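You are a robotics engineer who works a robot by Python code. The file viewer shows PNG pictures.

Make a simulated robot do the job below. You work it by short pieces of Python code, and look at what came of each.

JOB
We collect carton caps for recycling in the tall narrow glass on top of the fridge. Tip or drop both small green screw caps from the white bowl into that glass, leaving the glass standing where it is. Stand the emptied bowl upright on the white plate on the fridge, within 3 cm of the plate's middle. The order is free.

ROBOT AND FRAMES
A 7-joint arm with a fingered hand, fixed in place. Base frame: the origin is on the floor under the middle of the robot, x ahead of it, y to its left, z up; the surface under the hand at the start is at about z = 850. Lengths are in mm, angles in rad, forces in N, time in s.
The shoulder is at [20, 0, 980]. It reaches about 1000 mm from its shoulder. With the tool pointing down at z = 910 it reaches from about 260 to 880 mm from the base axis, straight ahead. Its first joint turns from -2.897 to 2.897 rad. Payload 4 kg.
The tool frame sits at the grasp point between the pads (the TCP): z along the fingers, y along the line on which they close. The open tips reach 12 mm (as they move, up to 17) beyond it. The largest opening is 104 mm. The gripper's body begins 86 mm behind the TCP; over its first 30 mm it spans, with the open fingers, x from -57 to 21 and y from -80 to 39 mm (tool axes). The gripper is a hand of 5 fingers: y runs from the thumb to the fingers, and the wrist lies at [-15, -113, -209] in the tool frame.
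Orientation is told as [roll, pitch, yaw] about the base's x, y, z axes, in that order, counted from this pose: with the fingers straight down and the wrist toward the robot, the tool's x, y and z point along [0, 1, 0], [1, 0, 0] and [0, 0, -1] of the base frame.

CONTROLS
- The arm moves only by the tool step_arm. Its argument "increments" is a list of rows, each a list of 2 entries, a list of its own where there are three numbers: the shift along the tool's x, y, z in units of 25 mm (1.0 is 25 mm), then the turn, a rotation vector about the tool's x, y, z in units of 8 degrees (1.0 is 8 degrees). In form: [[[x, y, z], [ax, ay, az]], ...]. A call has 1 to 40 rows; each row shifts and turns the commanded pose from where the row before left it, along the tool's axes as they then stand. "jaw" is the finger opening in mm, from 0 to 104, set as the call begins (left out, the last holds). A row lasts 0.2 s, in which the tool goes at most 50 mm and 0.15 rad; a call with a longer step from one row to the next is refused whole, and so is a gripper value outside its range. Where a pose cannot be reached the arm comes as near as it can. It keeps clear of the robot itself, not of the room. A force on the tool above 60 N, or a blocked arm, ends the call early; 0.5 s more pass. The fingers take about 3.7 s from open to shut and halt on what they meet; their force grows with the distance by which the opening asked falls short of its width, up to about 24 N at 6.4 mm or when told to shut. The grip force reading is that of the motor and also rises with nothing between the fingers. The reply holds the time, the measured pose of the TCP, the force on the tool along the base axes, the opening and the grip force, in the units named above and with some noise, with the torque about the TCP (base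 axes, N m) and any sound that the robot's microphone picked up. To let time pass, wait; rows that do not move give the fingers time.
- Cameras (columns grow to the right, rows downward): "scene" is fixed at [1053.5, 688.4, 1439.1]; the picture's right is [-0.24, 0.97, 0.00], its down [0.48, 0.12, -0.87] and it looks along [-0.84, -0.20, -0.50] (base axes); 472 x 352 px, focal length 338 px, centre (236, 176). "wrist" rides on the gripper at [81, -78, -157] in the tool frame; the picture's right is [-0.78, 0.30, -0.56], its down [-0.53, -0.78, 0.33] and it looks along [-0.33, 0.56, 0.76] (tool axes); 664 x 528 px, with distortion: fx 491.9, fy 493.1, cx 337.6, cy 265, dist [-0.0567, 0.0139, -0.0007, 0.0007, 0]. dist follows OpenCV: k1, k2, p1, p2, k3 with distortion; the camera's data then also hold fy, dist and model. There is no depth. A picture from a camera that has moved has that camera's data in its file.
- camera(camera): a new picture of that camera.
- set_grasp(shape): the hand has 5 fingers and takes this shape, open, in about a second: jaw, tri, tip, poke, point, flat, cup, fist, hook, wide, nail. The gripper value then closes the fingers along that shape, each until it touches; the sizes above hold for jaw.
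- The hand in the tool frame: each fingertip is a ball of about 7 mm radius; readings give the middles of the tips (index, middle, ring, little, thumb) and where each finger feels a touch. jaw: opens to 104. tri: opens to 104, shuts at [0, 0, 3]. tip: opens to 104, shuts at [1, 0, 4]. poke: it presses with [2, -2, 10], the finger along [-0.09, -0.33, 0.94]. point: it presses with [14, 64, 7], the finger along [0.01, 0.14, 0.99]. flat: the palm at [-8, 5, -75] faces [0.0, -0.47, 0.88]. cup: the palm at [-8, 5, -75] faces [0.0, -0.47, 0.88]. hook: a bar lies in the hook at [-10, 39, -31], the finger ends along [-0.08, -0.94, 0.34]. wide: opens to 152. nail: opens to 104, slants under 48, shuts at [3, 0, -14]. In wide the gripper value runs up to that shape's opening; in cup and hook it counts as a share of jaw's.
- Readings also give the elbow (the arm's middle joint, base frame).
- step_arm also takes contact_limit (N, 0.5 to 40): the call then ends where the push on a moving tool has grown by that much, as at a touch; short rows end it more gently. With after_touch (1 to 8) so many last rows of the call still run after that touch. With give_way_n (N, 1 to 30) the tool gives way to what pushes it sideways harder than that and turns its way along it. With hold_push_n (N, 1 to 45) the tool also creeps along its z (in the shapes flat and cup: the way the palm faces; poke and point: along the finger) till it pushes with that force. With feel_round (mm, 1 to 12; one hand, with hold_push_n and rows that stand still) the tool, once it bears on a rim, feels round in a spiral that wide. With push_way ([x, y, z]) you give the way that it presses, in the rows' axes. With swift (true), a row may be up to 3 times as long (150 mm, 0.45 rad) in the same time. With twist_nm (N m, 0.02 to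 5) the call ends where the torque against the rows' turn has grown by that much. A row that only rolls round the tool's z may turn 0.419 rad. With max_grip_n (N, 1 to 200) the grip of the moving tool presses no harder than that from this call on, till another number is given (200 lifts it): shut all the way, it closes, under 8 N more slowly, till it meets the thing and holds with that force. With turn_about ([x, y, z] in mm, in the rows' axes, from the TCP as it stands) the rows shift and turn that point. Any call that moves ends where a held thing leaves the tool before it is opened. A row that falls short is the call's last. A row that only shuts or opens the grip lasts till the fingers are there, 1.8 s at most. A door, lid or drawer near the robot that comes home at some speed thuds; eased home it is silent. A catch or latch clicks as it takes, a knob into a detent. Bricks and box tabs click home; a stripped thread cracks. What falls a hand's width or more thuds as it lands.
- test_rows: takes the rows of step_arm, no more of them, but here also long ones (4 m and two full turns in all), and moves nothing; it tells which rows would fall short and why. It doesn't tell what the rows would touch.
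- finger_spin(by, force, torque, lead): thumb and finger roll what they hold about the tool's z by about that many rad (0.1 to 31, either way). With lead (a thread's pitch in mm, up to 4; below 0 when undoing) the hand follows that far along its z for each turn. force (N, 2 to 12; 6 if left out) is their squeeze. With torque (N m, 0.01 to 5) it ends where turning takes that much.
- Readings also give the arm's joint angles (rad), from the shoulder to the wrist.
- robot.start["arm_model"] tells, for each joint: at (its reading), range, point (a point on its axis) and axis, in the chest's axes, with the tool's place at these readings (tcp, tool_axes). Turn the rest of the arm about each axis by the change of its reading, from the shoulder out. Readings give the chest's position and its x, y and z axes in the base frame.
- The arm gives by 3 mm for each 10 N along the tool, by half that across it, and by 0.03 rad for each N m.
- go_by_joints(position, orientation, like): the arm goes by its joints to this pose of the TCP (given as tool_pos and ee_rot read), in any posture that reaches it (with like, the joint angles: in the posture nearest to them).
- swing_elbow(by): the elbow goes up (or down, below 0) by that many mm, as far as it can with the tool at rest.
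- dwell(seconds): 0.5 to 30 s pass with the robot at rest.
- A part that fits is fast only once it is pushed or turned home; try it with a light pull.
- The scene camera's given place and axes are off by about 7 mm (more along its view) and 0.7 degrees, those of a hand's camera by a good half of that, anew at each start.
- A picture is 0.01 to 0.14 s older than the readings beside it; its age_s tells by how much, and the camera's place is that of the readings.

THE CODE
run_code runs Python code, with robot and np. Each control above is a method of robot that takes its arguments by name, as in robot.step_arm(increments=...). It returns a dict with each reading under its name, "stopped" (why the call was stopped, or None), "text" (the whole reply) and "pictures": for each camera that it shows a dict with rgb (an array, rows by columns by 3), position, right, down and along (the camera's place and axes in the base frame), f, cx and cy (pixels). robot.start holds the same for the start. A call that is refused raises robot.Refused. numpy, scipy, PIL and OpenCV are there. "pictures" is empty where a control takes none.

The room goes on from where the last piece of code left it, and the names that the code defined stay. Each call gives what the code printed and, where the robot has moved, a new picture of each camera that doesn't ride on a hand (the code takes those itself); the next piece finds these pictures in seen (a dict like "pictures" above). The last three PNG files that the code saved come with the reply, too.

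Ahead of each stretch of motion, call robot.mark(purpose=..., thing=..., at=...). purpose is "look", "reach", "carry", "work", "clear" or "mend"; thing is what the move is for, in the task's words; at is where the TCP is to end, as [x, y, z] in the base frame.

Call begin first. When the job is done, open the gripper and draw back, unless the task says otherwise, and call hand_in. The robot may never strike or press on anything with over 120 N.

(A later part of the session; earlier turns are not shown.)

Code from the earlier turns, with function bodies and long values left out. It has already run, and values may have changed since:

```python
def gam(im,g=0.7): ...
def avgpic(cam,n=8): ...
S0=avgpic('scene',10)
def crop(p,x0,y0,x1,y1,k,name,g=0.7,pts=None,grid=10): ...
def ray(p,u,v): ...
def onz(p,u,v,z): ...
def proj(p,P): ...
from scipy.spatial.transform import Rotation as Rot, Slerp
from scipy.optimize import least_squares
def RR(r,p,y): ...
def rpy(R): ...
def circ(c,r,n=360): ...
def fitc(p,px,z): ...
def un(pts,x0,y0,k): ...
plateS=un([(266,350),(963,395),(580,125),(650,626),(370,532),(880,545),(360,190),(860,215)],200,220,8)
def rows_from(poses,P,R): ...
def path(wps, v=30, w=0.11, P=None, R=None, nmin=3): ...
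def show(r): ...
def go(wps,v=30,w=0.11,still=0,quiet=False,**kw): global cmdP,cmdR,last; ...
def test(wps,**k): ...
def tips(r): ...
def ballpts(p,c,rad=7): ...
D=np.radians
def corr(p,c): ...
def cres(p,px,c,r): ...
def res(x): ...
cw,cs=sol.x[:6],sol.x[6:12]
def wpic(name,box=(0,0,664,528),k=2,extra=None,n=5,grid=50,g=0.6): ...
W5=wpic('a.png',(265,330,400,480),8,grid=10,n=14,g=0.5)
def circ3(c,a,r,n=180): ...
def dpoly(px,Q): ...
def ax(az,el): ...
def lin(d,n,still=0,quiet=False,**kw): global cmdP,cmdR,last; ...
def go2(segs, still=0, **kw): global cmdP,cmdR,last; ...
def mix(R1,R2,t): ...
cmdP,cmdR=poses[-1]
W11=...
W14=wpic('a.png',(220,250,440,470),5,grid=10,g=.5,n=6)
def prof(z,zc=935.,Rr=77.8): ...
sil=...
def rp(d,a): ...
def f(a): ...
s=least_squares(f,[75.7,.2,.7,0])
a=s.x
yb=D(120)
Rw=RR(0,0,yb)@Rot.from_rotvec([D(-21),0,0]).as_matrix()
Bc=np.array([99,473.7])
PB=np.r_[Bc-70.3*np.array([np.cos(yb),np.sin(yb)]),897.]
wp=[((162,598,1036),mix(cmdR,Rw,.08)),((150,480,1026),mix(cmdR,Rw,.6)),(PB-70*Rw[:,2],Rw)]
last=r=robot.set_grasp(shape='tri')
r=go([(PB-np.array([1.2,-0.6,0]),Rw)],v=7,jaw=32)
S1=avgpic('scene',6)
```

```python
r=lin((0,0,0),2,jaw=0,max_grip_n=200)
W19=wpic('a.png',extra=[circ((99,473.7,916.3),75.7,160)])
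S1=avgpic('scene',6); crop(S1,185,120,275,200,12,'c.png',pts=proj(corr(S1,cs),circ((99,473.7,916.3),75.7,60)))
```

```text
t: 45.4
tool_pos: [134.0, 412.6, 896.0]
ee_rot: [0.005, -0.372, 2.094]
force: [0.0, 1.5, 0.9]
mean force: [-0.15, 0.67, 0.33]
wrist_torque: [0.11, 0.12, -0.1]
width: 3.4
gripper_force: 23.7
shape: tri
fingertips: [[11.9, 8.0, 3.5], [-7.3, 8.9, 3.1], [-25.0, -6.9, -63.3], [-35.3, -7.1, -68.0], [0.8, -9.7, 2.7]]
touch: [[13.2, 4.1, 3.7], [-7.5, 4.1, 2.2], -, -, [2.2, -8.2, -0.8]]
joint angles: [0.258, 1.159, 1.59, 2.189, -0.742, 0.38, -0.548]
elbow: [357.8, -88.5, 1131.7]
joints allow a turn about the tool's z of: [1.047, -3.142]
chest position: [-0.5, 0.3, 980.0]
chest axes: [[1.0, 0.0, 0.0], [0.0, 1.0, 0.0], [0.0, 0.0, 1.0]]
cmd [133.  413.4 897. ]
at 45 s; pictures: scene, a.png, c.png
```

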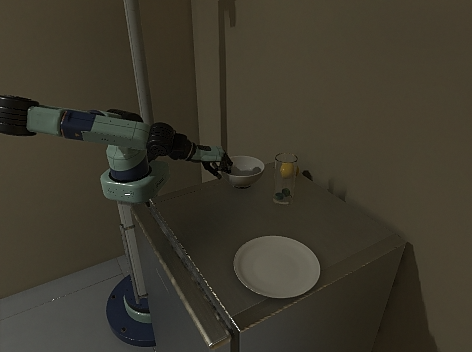

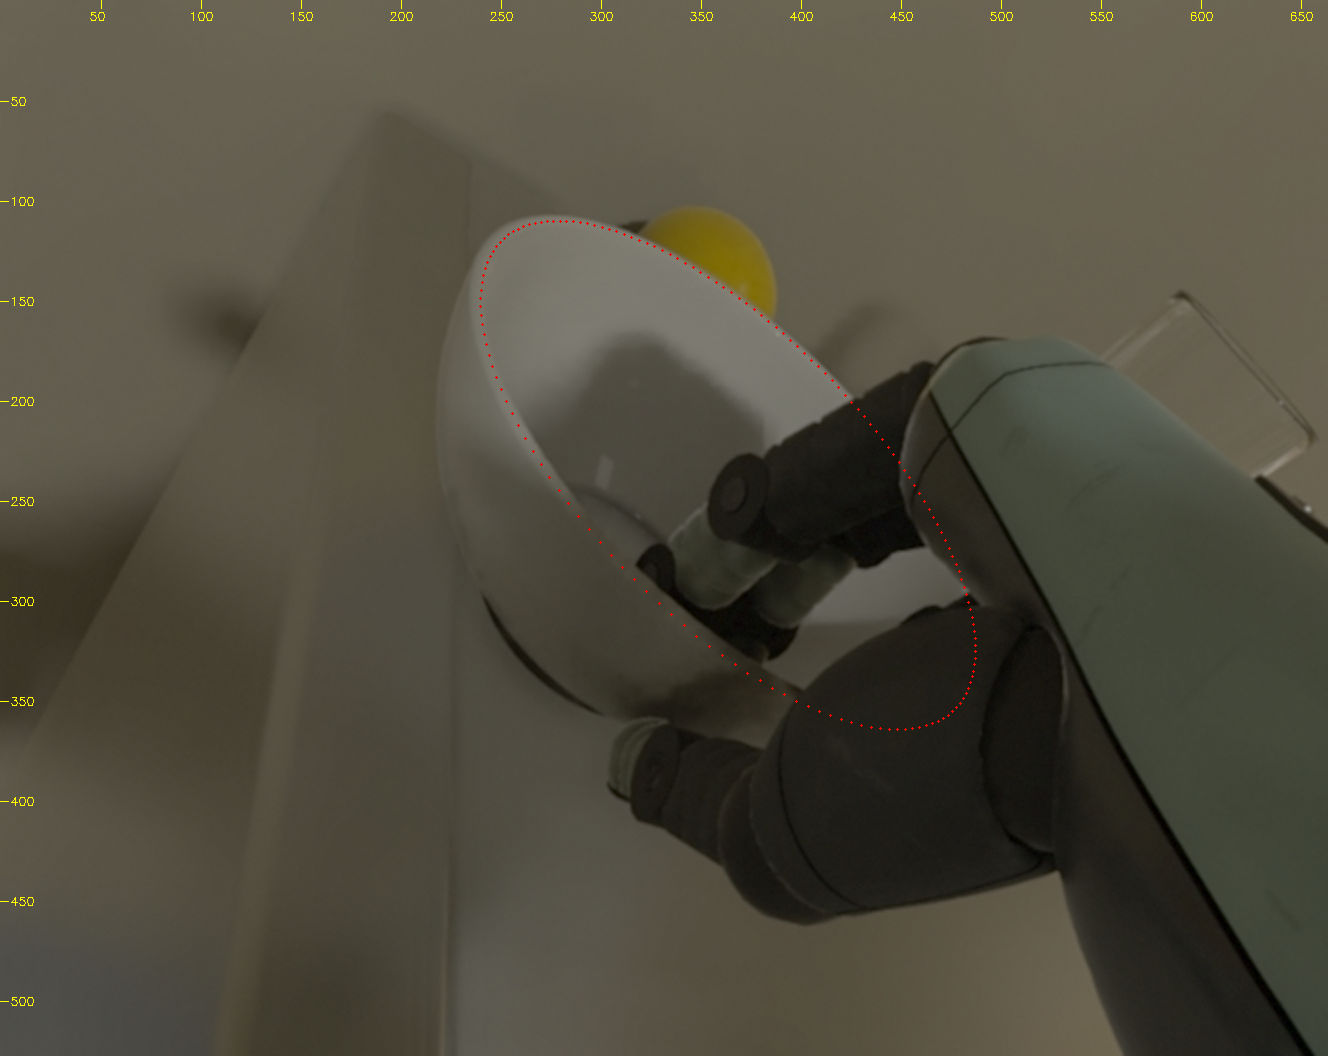

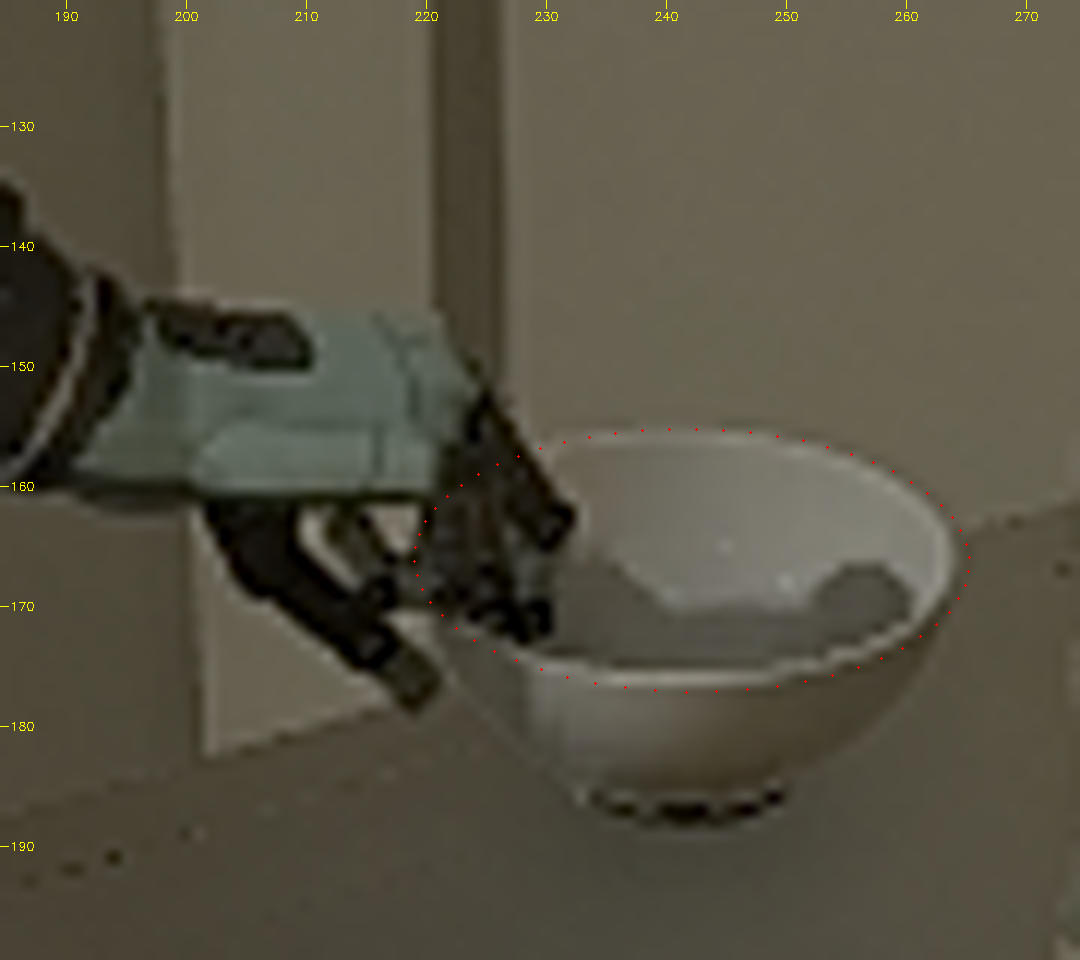

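```python
robot.mark(purpose='carry',thing='emptied white bowl to the white plate',at=[477,571,905])
r=go([(cmdP+np.array([8,-2,42]),Rw)],v=8)
Pm=np.array(r['tool_pos'])
W20=wpic('a.png',extra=[circ(np.array([98,472.5,916.3])+Pm-[134,412.6,896],75.7,160)])
S1=avgpic('scene',6); crop(S1,185,120,275,200,12,'c.png',pts=proj(corr(S1,cs),circ(np.array([98,472.5,916.3])+Pm-[134,412.6,896],75.7,60)))
```

```text
t: 47.5
tool_pos: [140.9, 410.4, 936.7]
ee_rot: [0.007, -0.363, 2.094]
force: [0.5, 0.5, -2.7]
wrist_torque: [-0.19, -0.06, -0.02]
width: 4.8
gripper_force: 24.3
shape: tri
fingertips: [[4.8, 8.7, 4.1], [-10.8, 7.2, 3.8], [-25.0, -4.2, -64.5], [-36.9, -5.1, -71.5], [-0.2, -7.4, 2.7]]
touch: [[7.7, 16.1, -20.9], [-10.7, 2.2, 1.3], -, -, [-0.1, -4.9, -1.7]]
joint angles: [0.295, 1.134, 1.705, 2.145, -0.675, 0.492, -0.538]
elbow: [345.8, -100.1, 1140.9]
joints allow a turn about the tool's z of: [1.047, -3.142]
chest position: [-0.5, 0.3, 980.0]
chest axes: [[1.0, 0.0, 0.0], [0.0, 1.0, -0.0001], [0.0, 0.0001, 1.0]]
cmd [141.  411.4 939. ] [ 0.    -0.367  2.094] rows 8 stopped None
at 48 s; pictures: scene, a.png, c.png
```

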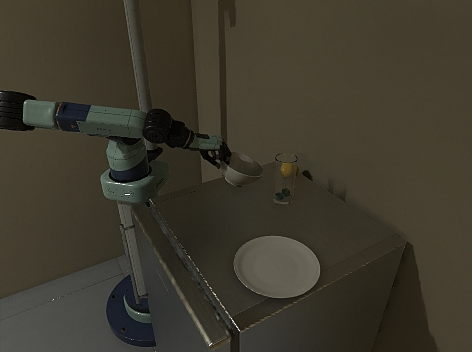

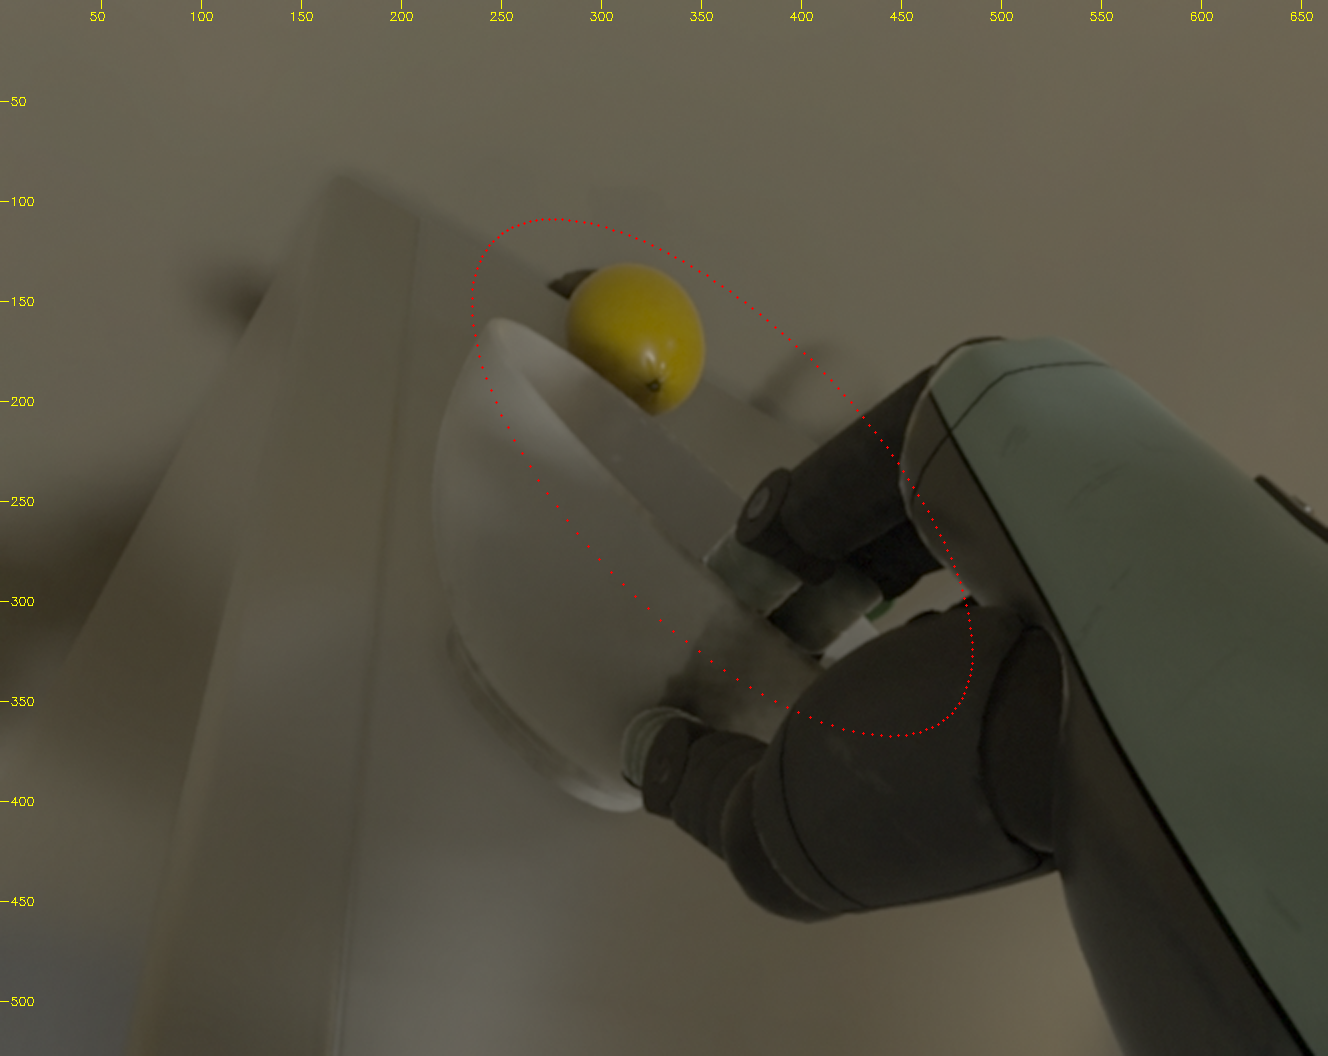

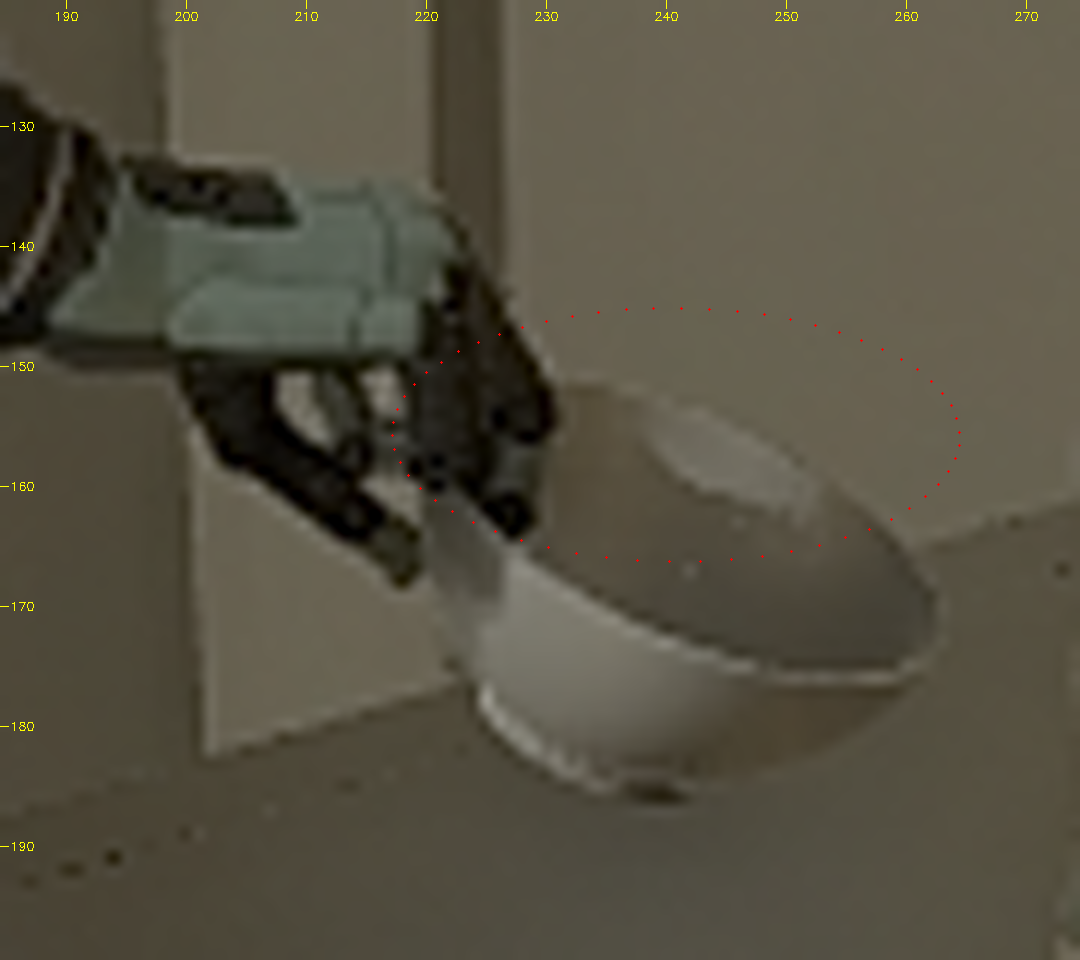

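```python
def bowlfit(views,x0):
    # x = rim centre, tilt rotvec xy ; views: (pic, rim px, silhouette px)
    ds=np.linspace(0,54,150)
    def f(x):
        Rm=Rot.from_rotvec([x[3],x[4],0]).as_matrix(); o=[]
        for p,rim,sl in views:
            w=1/0.6 if 'dist' not in p else 1/2.
            o+=list(dpoly(rim,proj(p,circ3(x[:3],Rm[:,2]+1e-6,75.7)))*w)
            for u,v in sl:
                c,d=ray(p,u,v); c=Rm.T@(c-x[:3]); d=Rm.T@d
                t0=-c@d; P=c+np.outer(np.linspace(t0-90,t0+90,400),d); m=(P[:,2]<0)&(P[:,2]>-56)
                o.append((np.linalg.norm(P[m,:2],axis=1)-rp(-P[m,2],a)).min()/1.5 if m.any() else 10)
        return np.array(o)
    s=least_squares(f,x0,x_scale=[1,1,1,.01,.01],diff_step=1e-4); x=s.x
    Rm=Rot.from_rotvec([x[3],x[4],0]).as_matrix(); print('rms',np.sqrt((s.fun**2).mean()))
    return x[:3],Rm[:,2]
c,n=bowlfit([(W20,un([(497,318),(540,335),(600,372),(660,420),(740,495),(485,335)],0,0,2),un([(440,420),(432,500),(445,600),(620,810)],0,0,2)),
 (corr(S1,cs),un([(570,382),(680,400),(800,460),(900,545),(940,620),(915,675),(820,688),(680,655),(560,592),(480,530)],185,120,12),un([(440,630),(800,765),(880,715)],185,120,12))],[100,480,925,-.37,-.2])
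foot=circ3(c-61*n,n,33)
print(c,n,np.degrees(np.arccos(n[2])),'foot lowest',foot[:,2].min())
Rm=RR(*last['ee_rot']); cT=Rm.T@(c-last['tool_pos']); nT=Rm.T@n; print(cT,nT)
C=np.vstack([circ3(c,n,75.7,90),foot[::3]])
crop(W20,180,120,520,440,3,'a.png',pts=proj(W20,C),grid=20); crop(S1,185,120,275,200,12,'c.png',pts=proj(corr(S1,cs),C))
```

```text
rms 0.8777793995039712
[114.26907381 474.58557703 934.76639748] [-0.09349731  0.33947906  0.93595525] 20.616976383094133 foot lowest 866.0537501147311
[-9.18620566 63.72861777 26.21088036] [-0.083354    0.65091375 -0.75456172]
at 48 s; pictures: a.png, c.png
```

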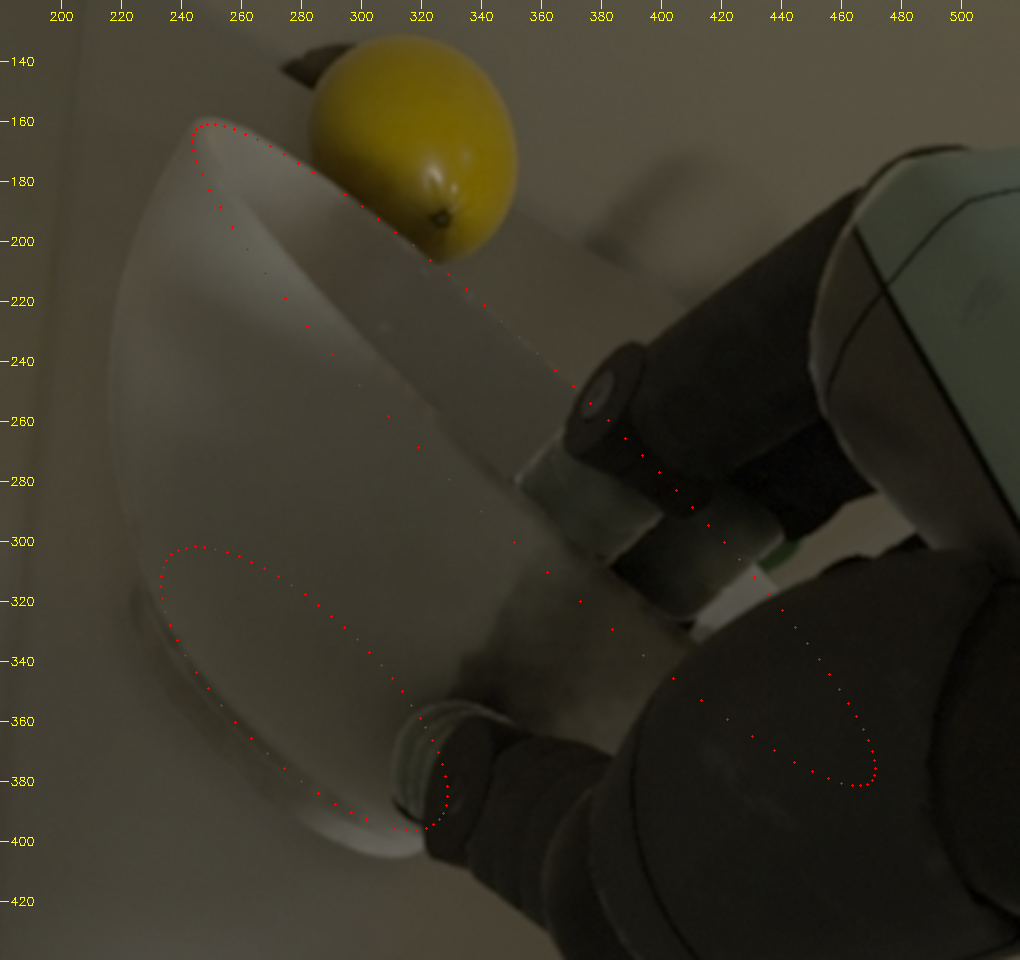

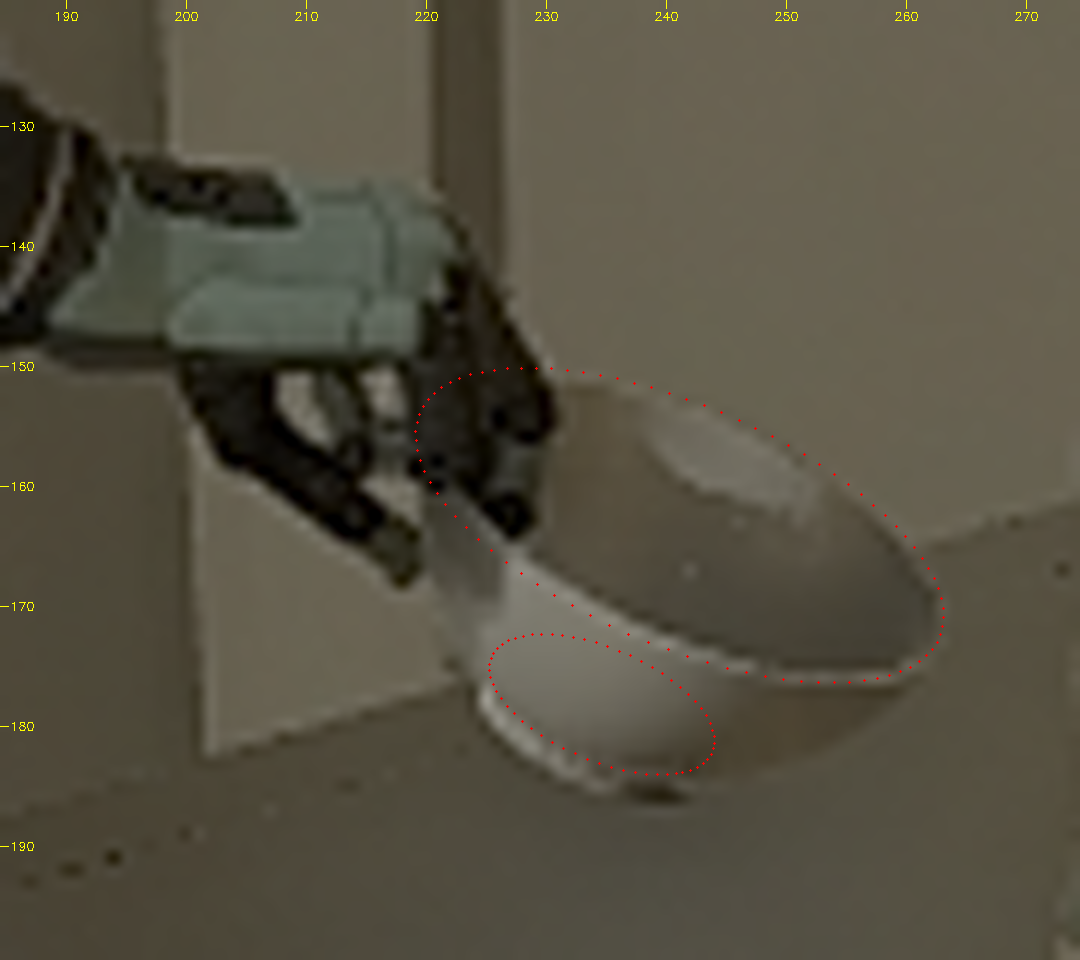

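```python
fT=cT-66*nT
def levelR(yaw,frac=1.):
    R=RR(0,0,D(yaw))@Rot.from_rotvec([D(-21),0,0]).as_matrix(); n=R@nT
    v=np.cross(n,[0,0,1.]); return Rot.from_rotvec(v/np.linalg.norm(v)*np.arccos(n[2])*frac).as_matrix()@R
def bp(f,R): return (np.array(f,float)-R@fT,R)
wp=[bp((165,452,890),levelR(115,.25)),bp((275,470,902),levelR(104,.55)),bp((420,598,902),levelR(88,.95)),bp((464.6,640.2,880),levelR(85,1))]
poses,rows=path(wp,v=22,w=0.06)
print(robot.test_rows(increments=rows)['text'],len(rows))
for p,R in poses:
    c=p+R@cT; print(p.round(),c.round(),'gap glass',round(np.linalg.norm(c[:2]-[169,619])-109),'foot low',circ3(p+R@fT,R@nT+1e-6,33)[:,2].min().round(),'wrist',(p+R@[-15,-113,-209]).round())
```

```text
every row is in reach
fingertips at the last pose, as now bent (base frame): [[448.0, 584.0, 924.0], [463.0, 581.0, 925.0], [468.0, 528.0, 971.0], [479.0, 522.0, 976.0], [451.0, 570.0, 915.0]] 20
[147. 409. 941.] [122. 474. 940.] gap glass 43 foot low 867.0 wrist [ 249.  257. 1093.]
[160. 406. 945.] [136. 471. 946.] gap glass 42 foot low 873.0 wrist [ 258.  247. 1092.]
[180. 403. 949.] [159. 469. 953.] gap glass 41 foot low 881.0 wrist [ 273.  234. 1089.]
[201. 403. 951.] [182. 470. 957.] gap glass 41 foot low 885.0 wrist [ 287.  227. 1086.]
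[223. 405. 953.] [207. 472. 960.] gap glass 43 foot low 889.0 wrist [ 302.  223. 1084.]
[245. 407. 954.] [232. 475. 963.] gap glass 49 foot low 892.0 wrist [ 317.  219. 1081.]
[266. 410. 955.] [256. 478. 966.] gap glass 57 foot low 895.0 wrist [ 331.  216. 1077.]
[286. 413. 955.] [278. 481. 967.] gap glass 67 foot low 897.0 wrist [ 343.  214. 1073.]
[303. 420. 955.] [298. 488. 968.] gap glass 75 foot low 898.0 wrist [ 353.  217. 1070.]
[320. 431. 955.] [317. 499. 969.] gap glass 81 foot low 900.0 wrist [ 362.  225. 1066.]
[335. 446. 954.] [335. 513. 970.] gap glass 88 foot low 900.0 wrist [ 371.  236. 1062.]
[351. 463. 953.] [352. 530. 970.] gap glass 95 foot low 901.0 wrist [ 379.  250. 1057.]
[366. 481. 952.] [369. 548. 970.] gap glass 104 foot low 902.0 wrist [ 386.  266. 1052.]
[380. 499. 950.] [386. 566. 969.] gap glass 115 foot low 902.0 wrist [ 393.  282. 1047.]
[394. 517. 949.] [403. 583. 969.] gap glass 128 foot low 902.0 wrist [ 400.  298. 1042.]
[409. 533. 947.] [419. 598. 968.] gap glass 142 foot low 901.0 wrist [ 407.  312. 1036.]
[423. 547. 942.] [435. 612. 964.] gap glass 157 foot low 897.0 wrist [ 417.  326. 1030.]
[437. 562. 933.] [450. 626. 956.] gap glass 172 foot low 889.0 wrist [ 426.  340. 1020.]
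[446. 571. 927.] [460. 636. 949.] gap glass 182 foot low 883.0 wrist [ 433.  350. 1013.]
[451. 576. 924.] [465. 640. 946.] gap glass 187 foot low 880.0 wrist [ 436.  354. 1009.]
at 48 s; pictures: scene
```

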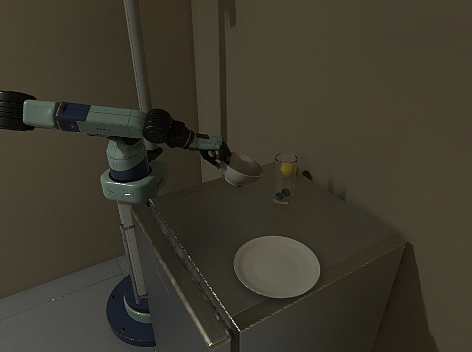

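```python
wp[-1]=bp((464.6,640.2,886),levelR(85,1))
robot.mark(purpose='carry',thing='emptied white bowl to the white plate',at=[451,576,900])
r=go(wp,v=22,w=0.06)
W21=wpic('a.png',extra=[circ((464.6,640.2,870.7),99.8,160),circ((464.6,640.2,952),75.7,120)])
S2=avgpic('scene',8); crop(S2,215,180,335,305,9,'c.png',pts=proj(corr(S2,cs),circ((464.6,640.2,952),75.7,60)))
```

```text
t: 52.1
tool_pos: [451.7, 575.2, 929.0]
ee_rot: [-0.106, -0.707, 1.539]
force: [0.3, 0.0, -2.4]
wrist_torque: [-0.22, 0.02, 0.02]
width: 4.4
gripper_force: 23.4
shape: tri
fingertips: [[8.9, 8.3, 4.0], [-7.6, 8.6, 3.2], [-25.0, -4.2, -64.5], [-36.9, -5.1, -71.5], [-1.2, -7.2, 0.8]]
touch: [[11.6, 15.4, -20.3], [-8.4, 5.4, 1.1], -, -, [0.8, -4.2, -1.1]]
joint angles: [0.049, 1.299, 1.375, 1.534, -0.796, 0.04, -0.578]
elbow: [384.9, -17.5, 1084.0]
joints allow a turn about the tool's z of: [6.283, -2.618]
chest position: [-0.5, 0.4, 980.0]
chest axes: [[1.0, 0.0, 0.0], [0.0, 1.0, -0.0001], [0.0, 0.0001, 1.0]]
cmd [450.7 575.9 929.5] [-0.11  -0.709  1.541] rows 20 stopped None
at 52 s; pictures: scene, a.png, c.png
```

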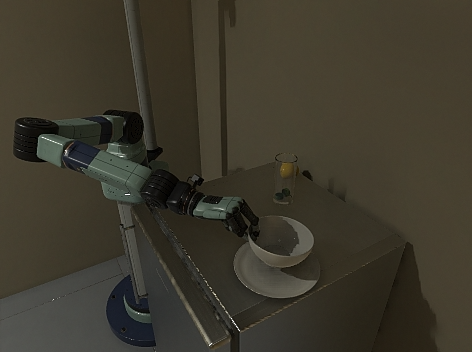

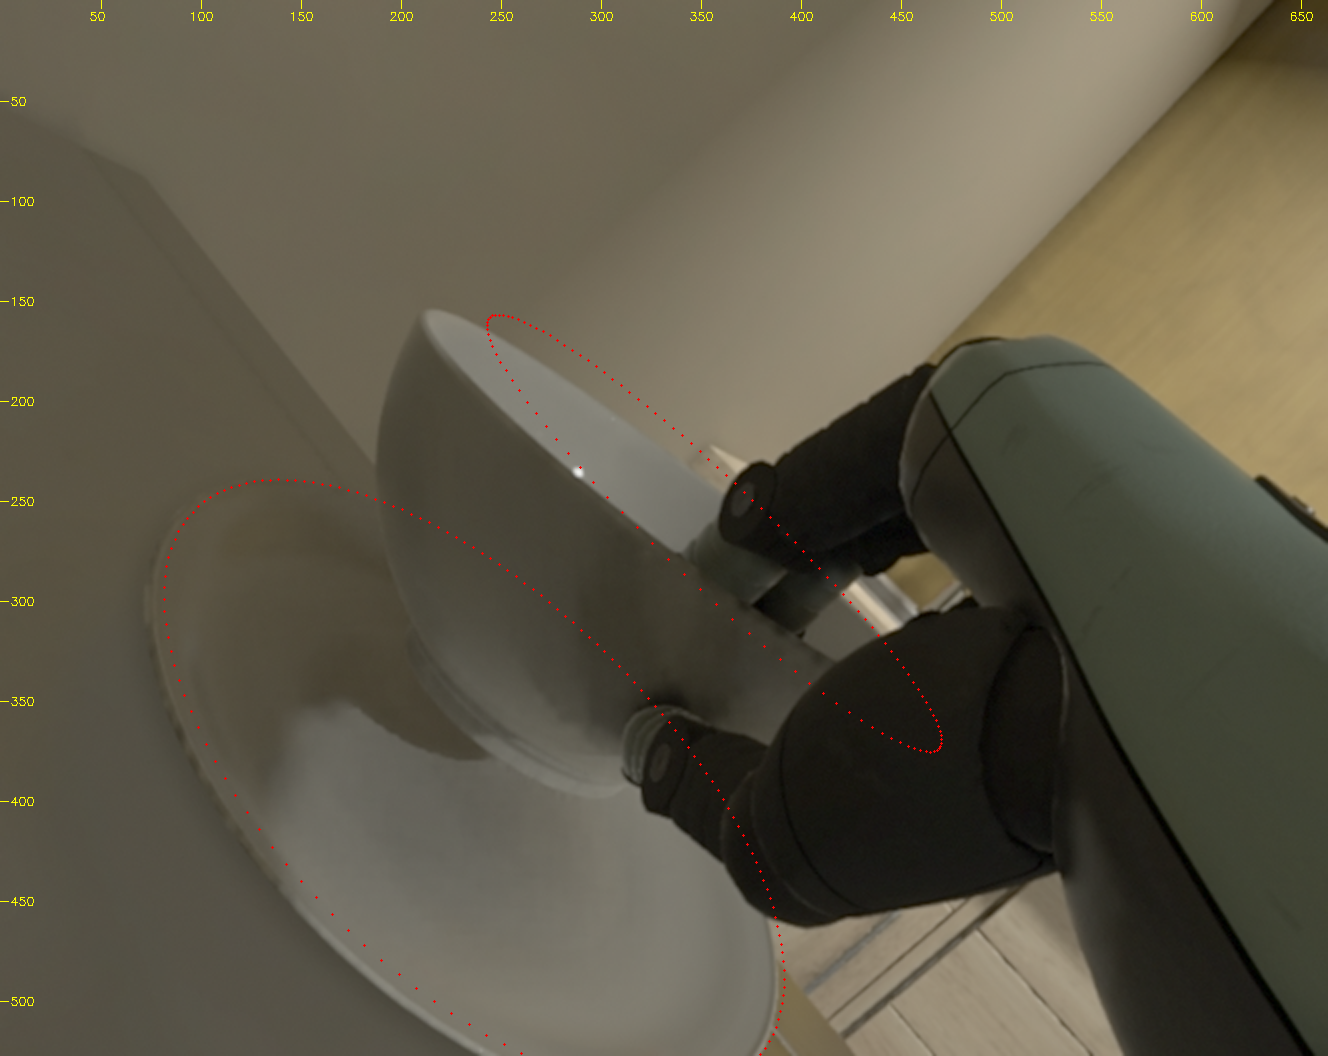

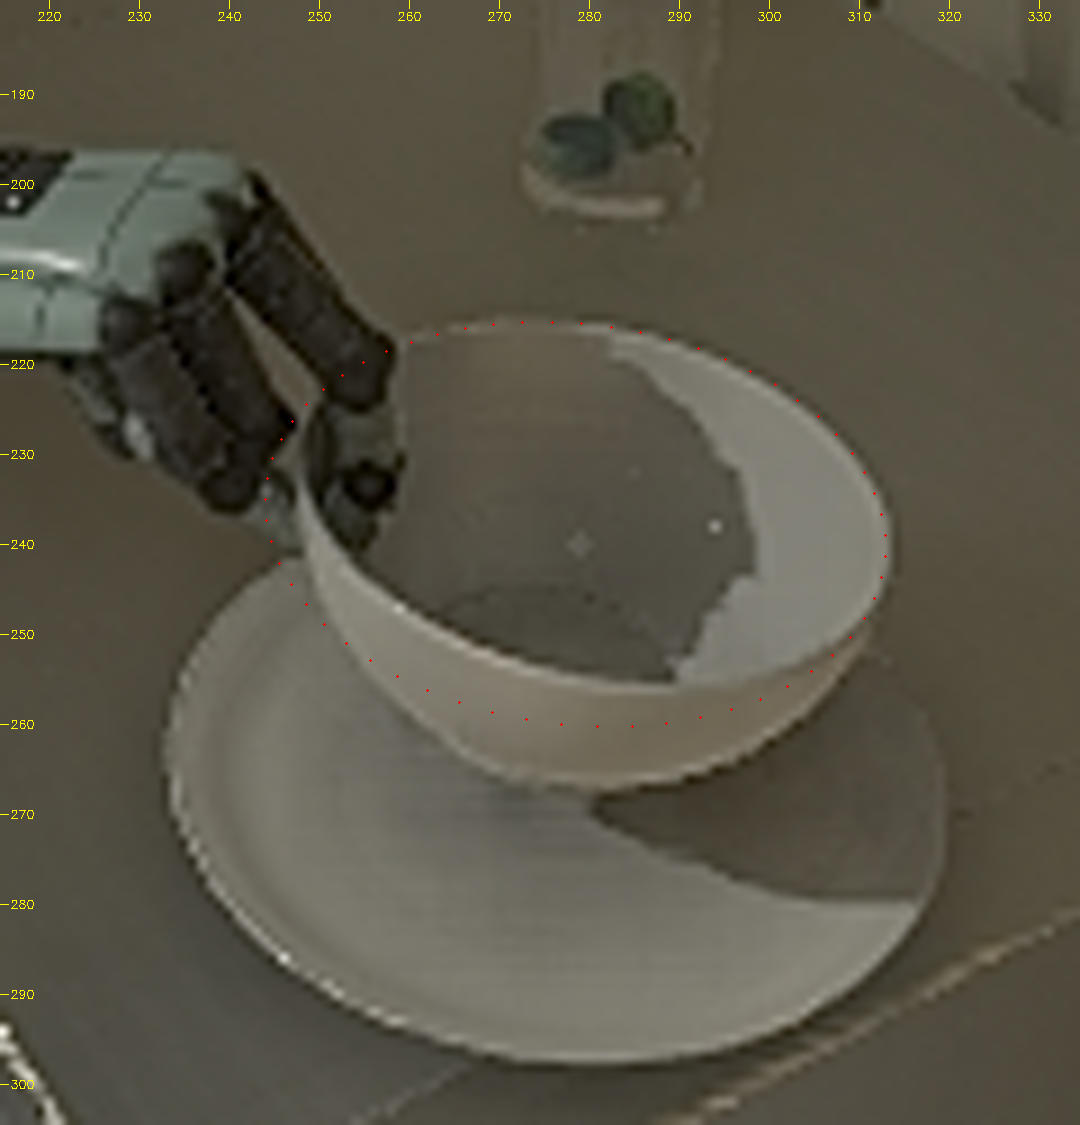

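```python
c,n=bowlfit([(W21,un([(430,311),(490,332),(600,398),(700,468),(424,325),(470,393),(570,478),(680,560),(820,665)],0,0,2),un([(385,410),(377,490),(395,590)],0,0,2)),
 (corr(S2,cs),un([(420,338),(530,319),(680,340),(810,405),(890,530),(860,630),(780,680),(670,696),(520,674),(390,612),(310,525)],215,180,9),un([(345,645),(440,750),(600,793),(760,752)],215,180,9))],[460,643,950,.01,.01])
foot=circ3(c-66*n,n,33)
print(c,n,np.degrees(np.arccos(n[2])),'foot',c-66*n,foot[:,2].min())
Rm=RR(*last['ee_rot']); cT=Rm.T@(c-last['tool_pos']); nT=Rm.T@n; fT=cT-66*nT
pl=un([(200,492),(150,570),(155,660),(215,790),(290,895),(380,980),(480,1048),(772,1020),(780,970),(768,915)],0,0,2)
for z in (865,868,871): print(z,fitc(W21,pl,z),fitc(corr(S0,cs),plateS,z))
C=np.vstack([circ3(c,n,75.7,90),foot[::3]])
crop(W21,160,120,520,440,3,'a.png',pts=proj(W21,C),grid=20); crop(S2,215,180,335,305,9,'c.png',pts=proj(corr(S2,cs),C))
```

```text
rms 0.9044941332104363
[453.46992237 644.0668531  948.83860137] [-0.06565091  0.07169389  0.99526376] 5.578613024040721 foot [457.80288252 639.33505611 883.1511935 ] 879.9432438612873
865 (array([466.6, 647.4, 104.2]), np.float64(0.8)) (array([458.8, 639.6, 100.9]), np.float64(1.8))
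868 (array([463.7, 642.1, 101.7]), np.float64(0.7)) (array([461.9, 639.8, 100.4]), np.float64(1.8))
871 (array([460.9, 636.7,  99.2]), np.float64(0.7)) (array([465. , 640.1,  99.8]), np.float64(1.8))
at 52 s; pictures: a.png, c.png
```

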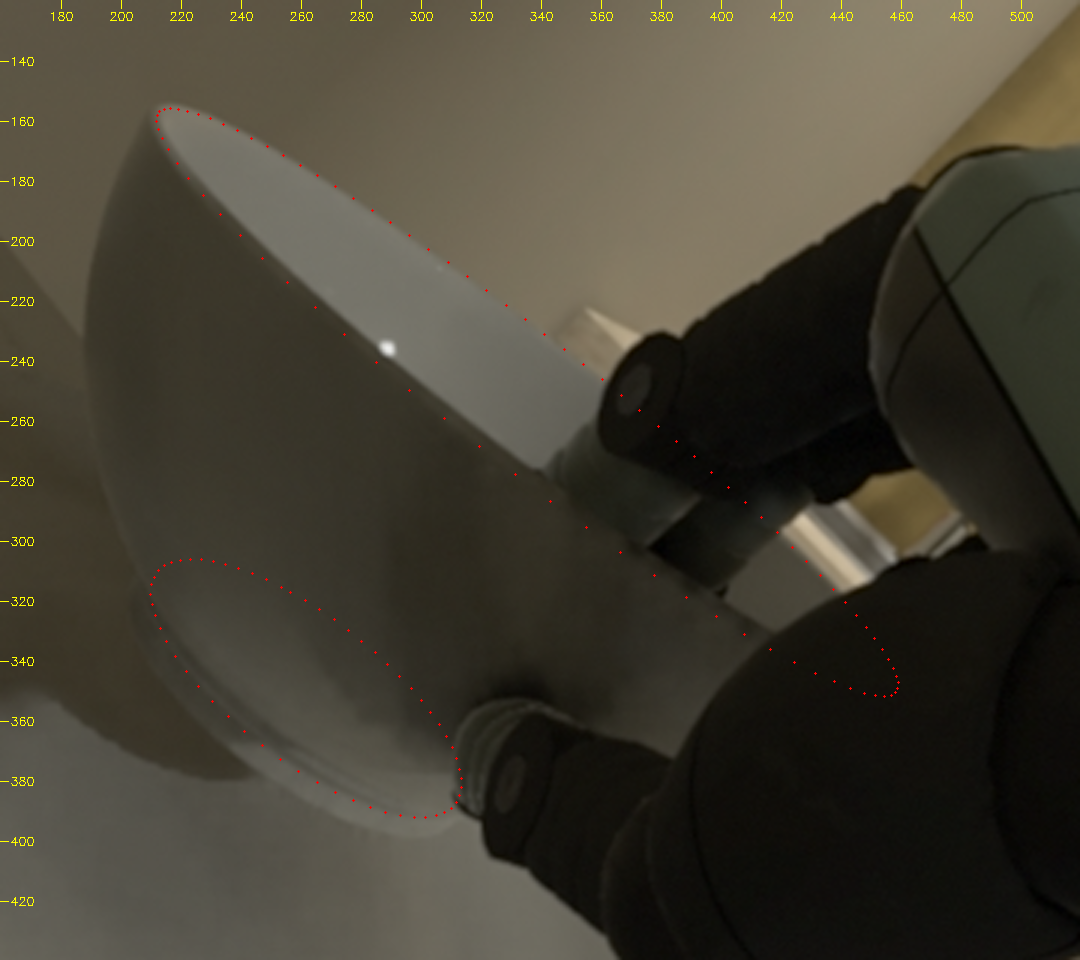

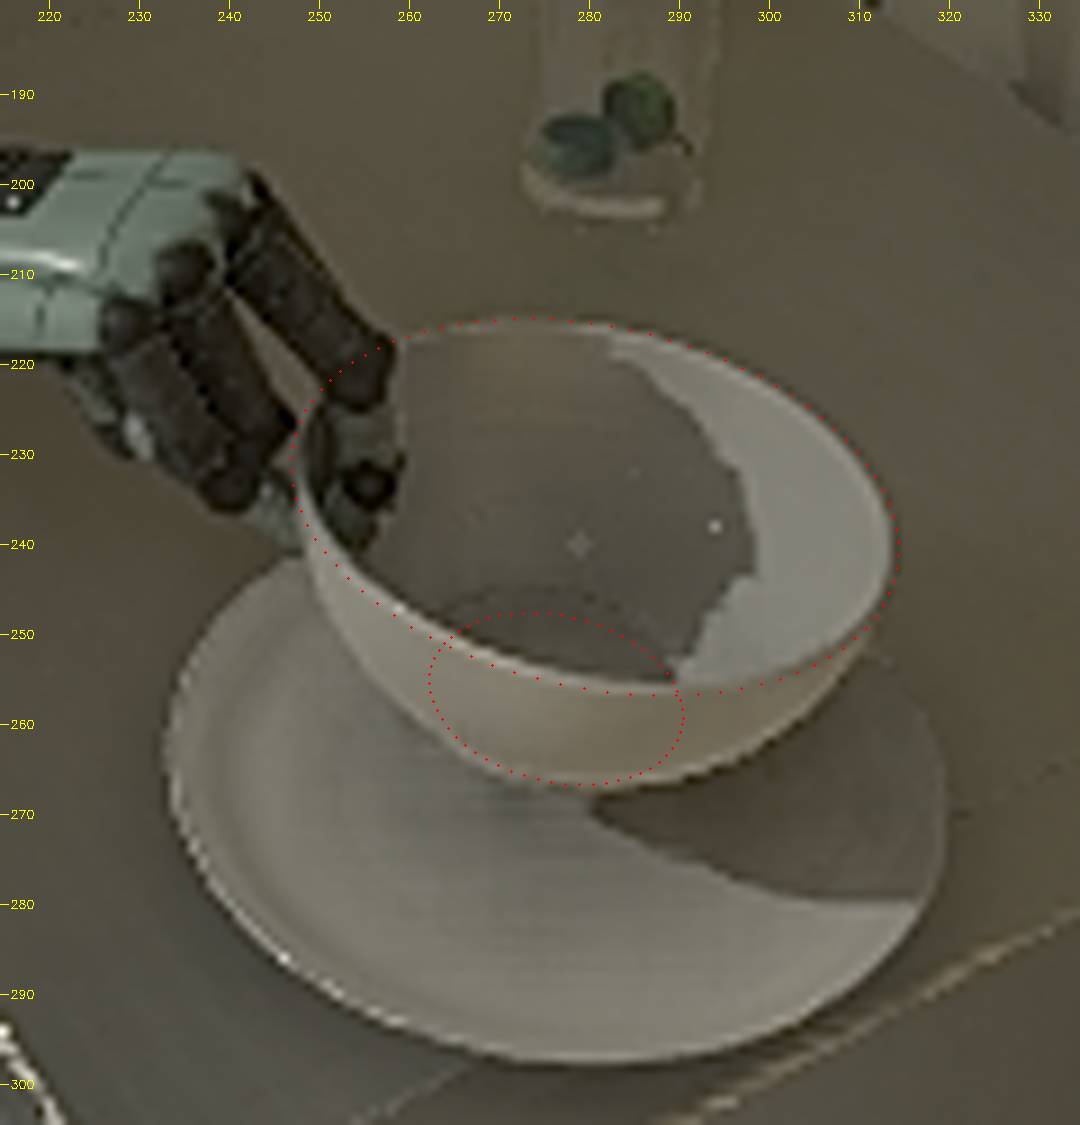

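```python
v=np.cross(n,[0,0,1.]); Rl=Rot.from_rotvec(v/np.linalg.norm(v)*np.arccos(n[2])*0.9).as_matrix()@cmdR
off=np.array(last['tool_pos'])-cmdP
wp=[bp(np.array((463,640,866))-off,Rl),bp(np.array((463,640,851))-off,Rl)]
r=go(wp,v=3.5,w=0.025,contact_limit=3.5)
W22=wpic('a.png',(100,120,520,528),3,grid=20,extra=[circ((463,640,922),75.7,120)])
S2=avgpic('scene',8); crop(S2,215,180,335,305,9,'c.png',pts=proj(corr(S2,cs),circ((463,640,922),75.7,60)))
print('foot',np.array(r['tool_pos'])+RR(*r['ee_rot'])@fT)
```

```text
t: 55.1
tool_pos: [459.1, 572.9, 898.0]
ee_rot: [-0.024, -0.776, 1.484]
force: [-0.7, 0.0, -1.9]
wrist_torque: [-0.17, -0.01, 0.0]
width: 4.5
gripper_force: 24.1
shape: tri
fingertips: [[8.9, 8.3, 4.0], [-10.2, 8.1, 3.4], [-25.0, -4.2, -64.5], [-36.9, -5.1, -71.5], [1.1, -8.2, 1.1]]
touch: [[11.3, 15.2, -20.6], [-10.2, 4.7, 1.1], -, -, [1.0, -5.4, -1.5]]
joint angles: [0.075, 1.491, 1.456, 1.518, -0.848, 0.047, -0.656]
elbow: [400.2, -27.1, 1009.9]
joints allow a turn about the tool's z of: [6.283, -2.618]
chest position: [-0.5, 0.3, 980.0]
chest axes: [[1.0, 0.0, 0.0], [0.0, 1.0, 0.0], [0.0, 0.0, 1.0]]
stopped in row 13: the force on the tool changed by as much as was asked; the commanded pose now lies on the row's line, as far along as the tool got
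cmd [459.1 572.9 898. ] [-0.024 -0.776  1.484] rows 13 stopped stopped in row 13: the force on the tool changed by as much as was asked; the commanded pose now lies on the row's line, as far along as the tool got
foot [462.71855214 640.19700844 856.63960359]
at 55 s; pictures: scene, a.png, c.png
```

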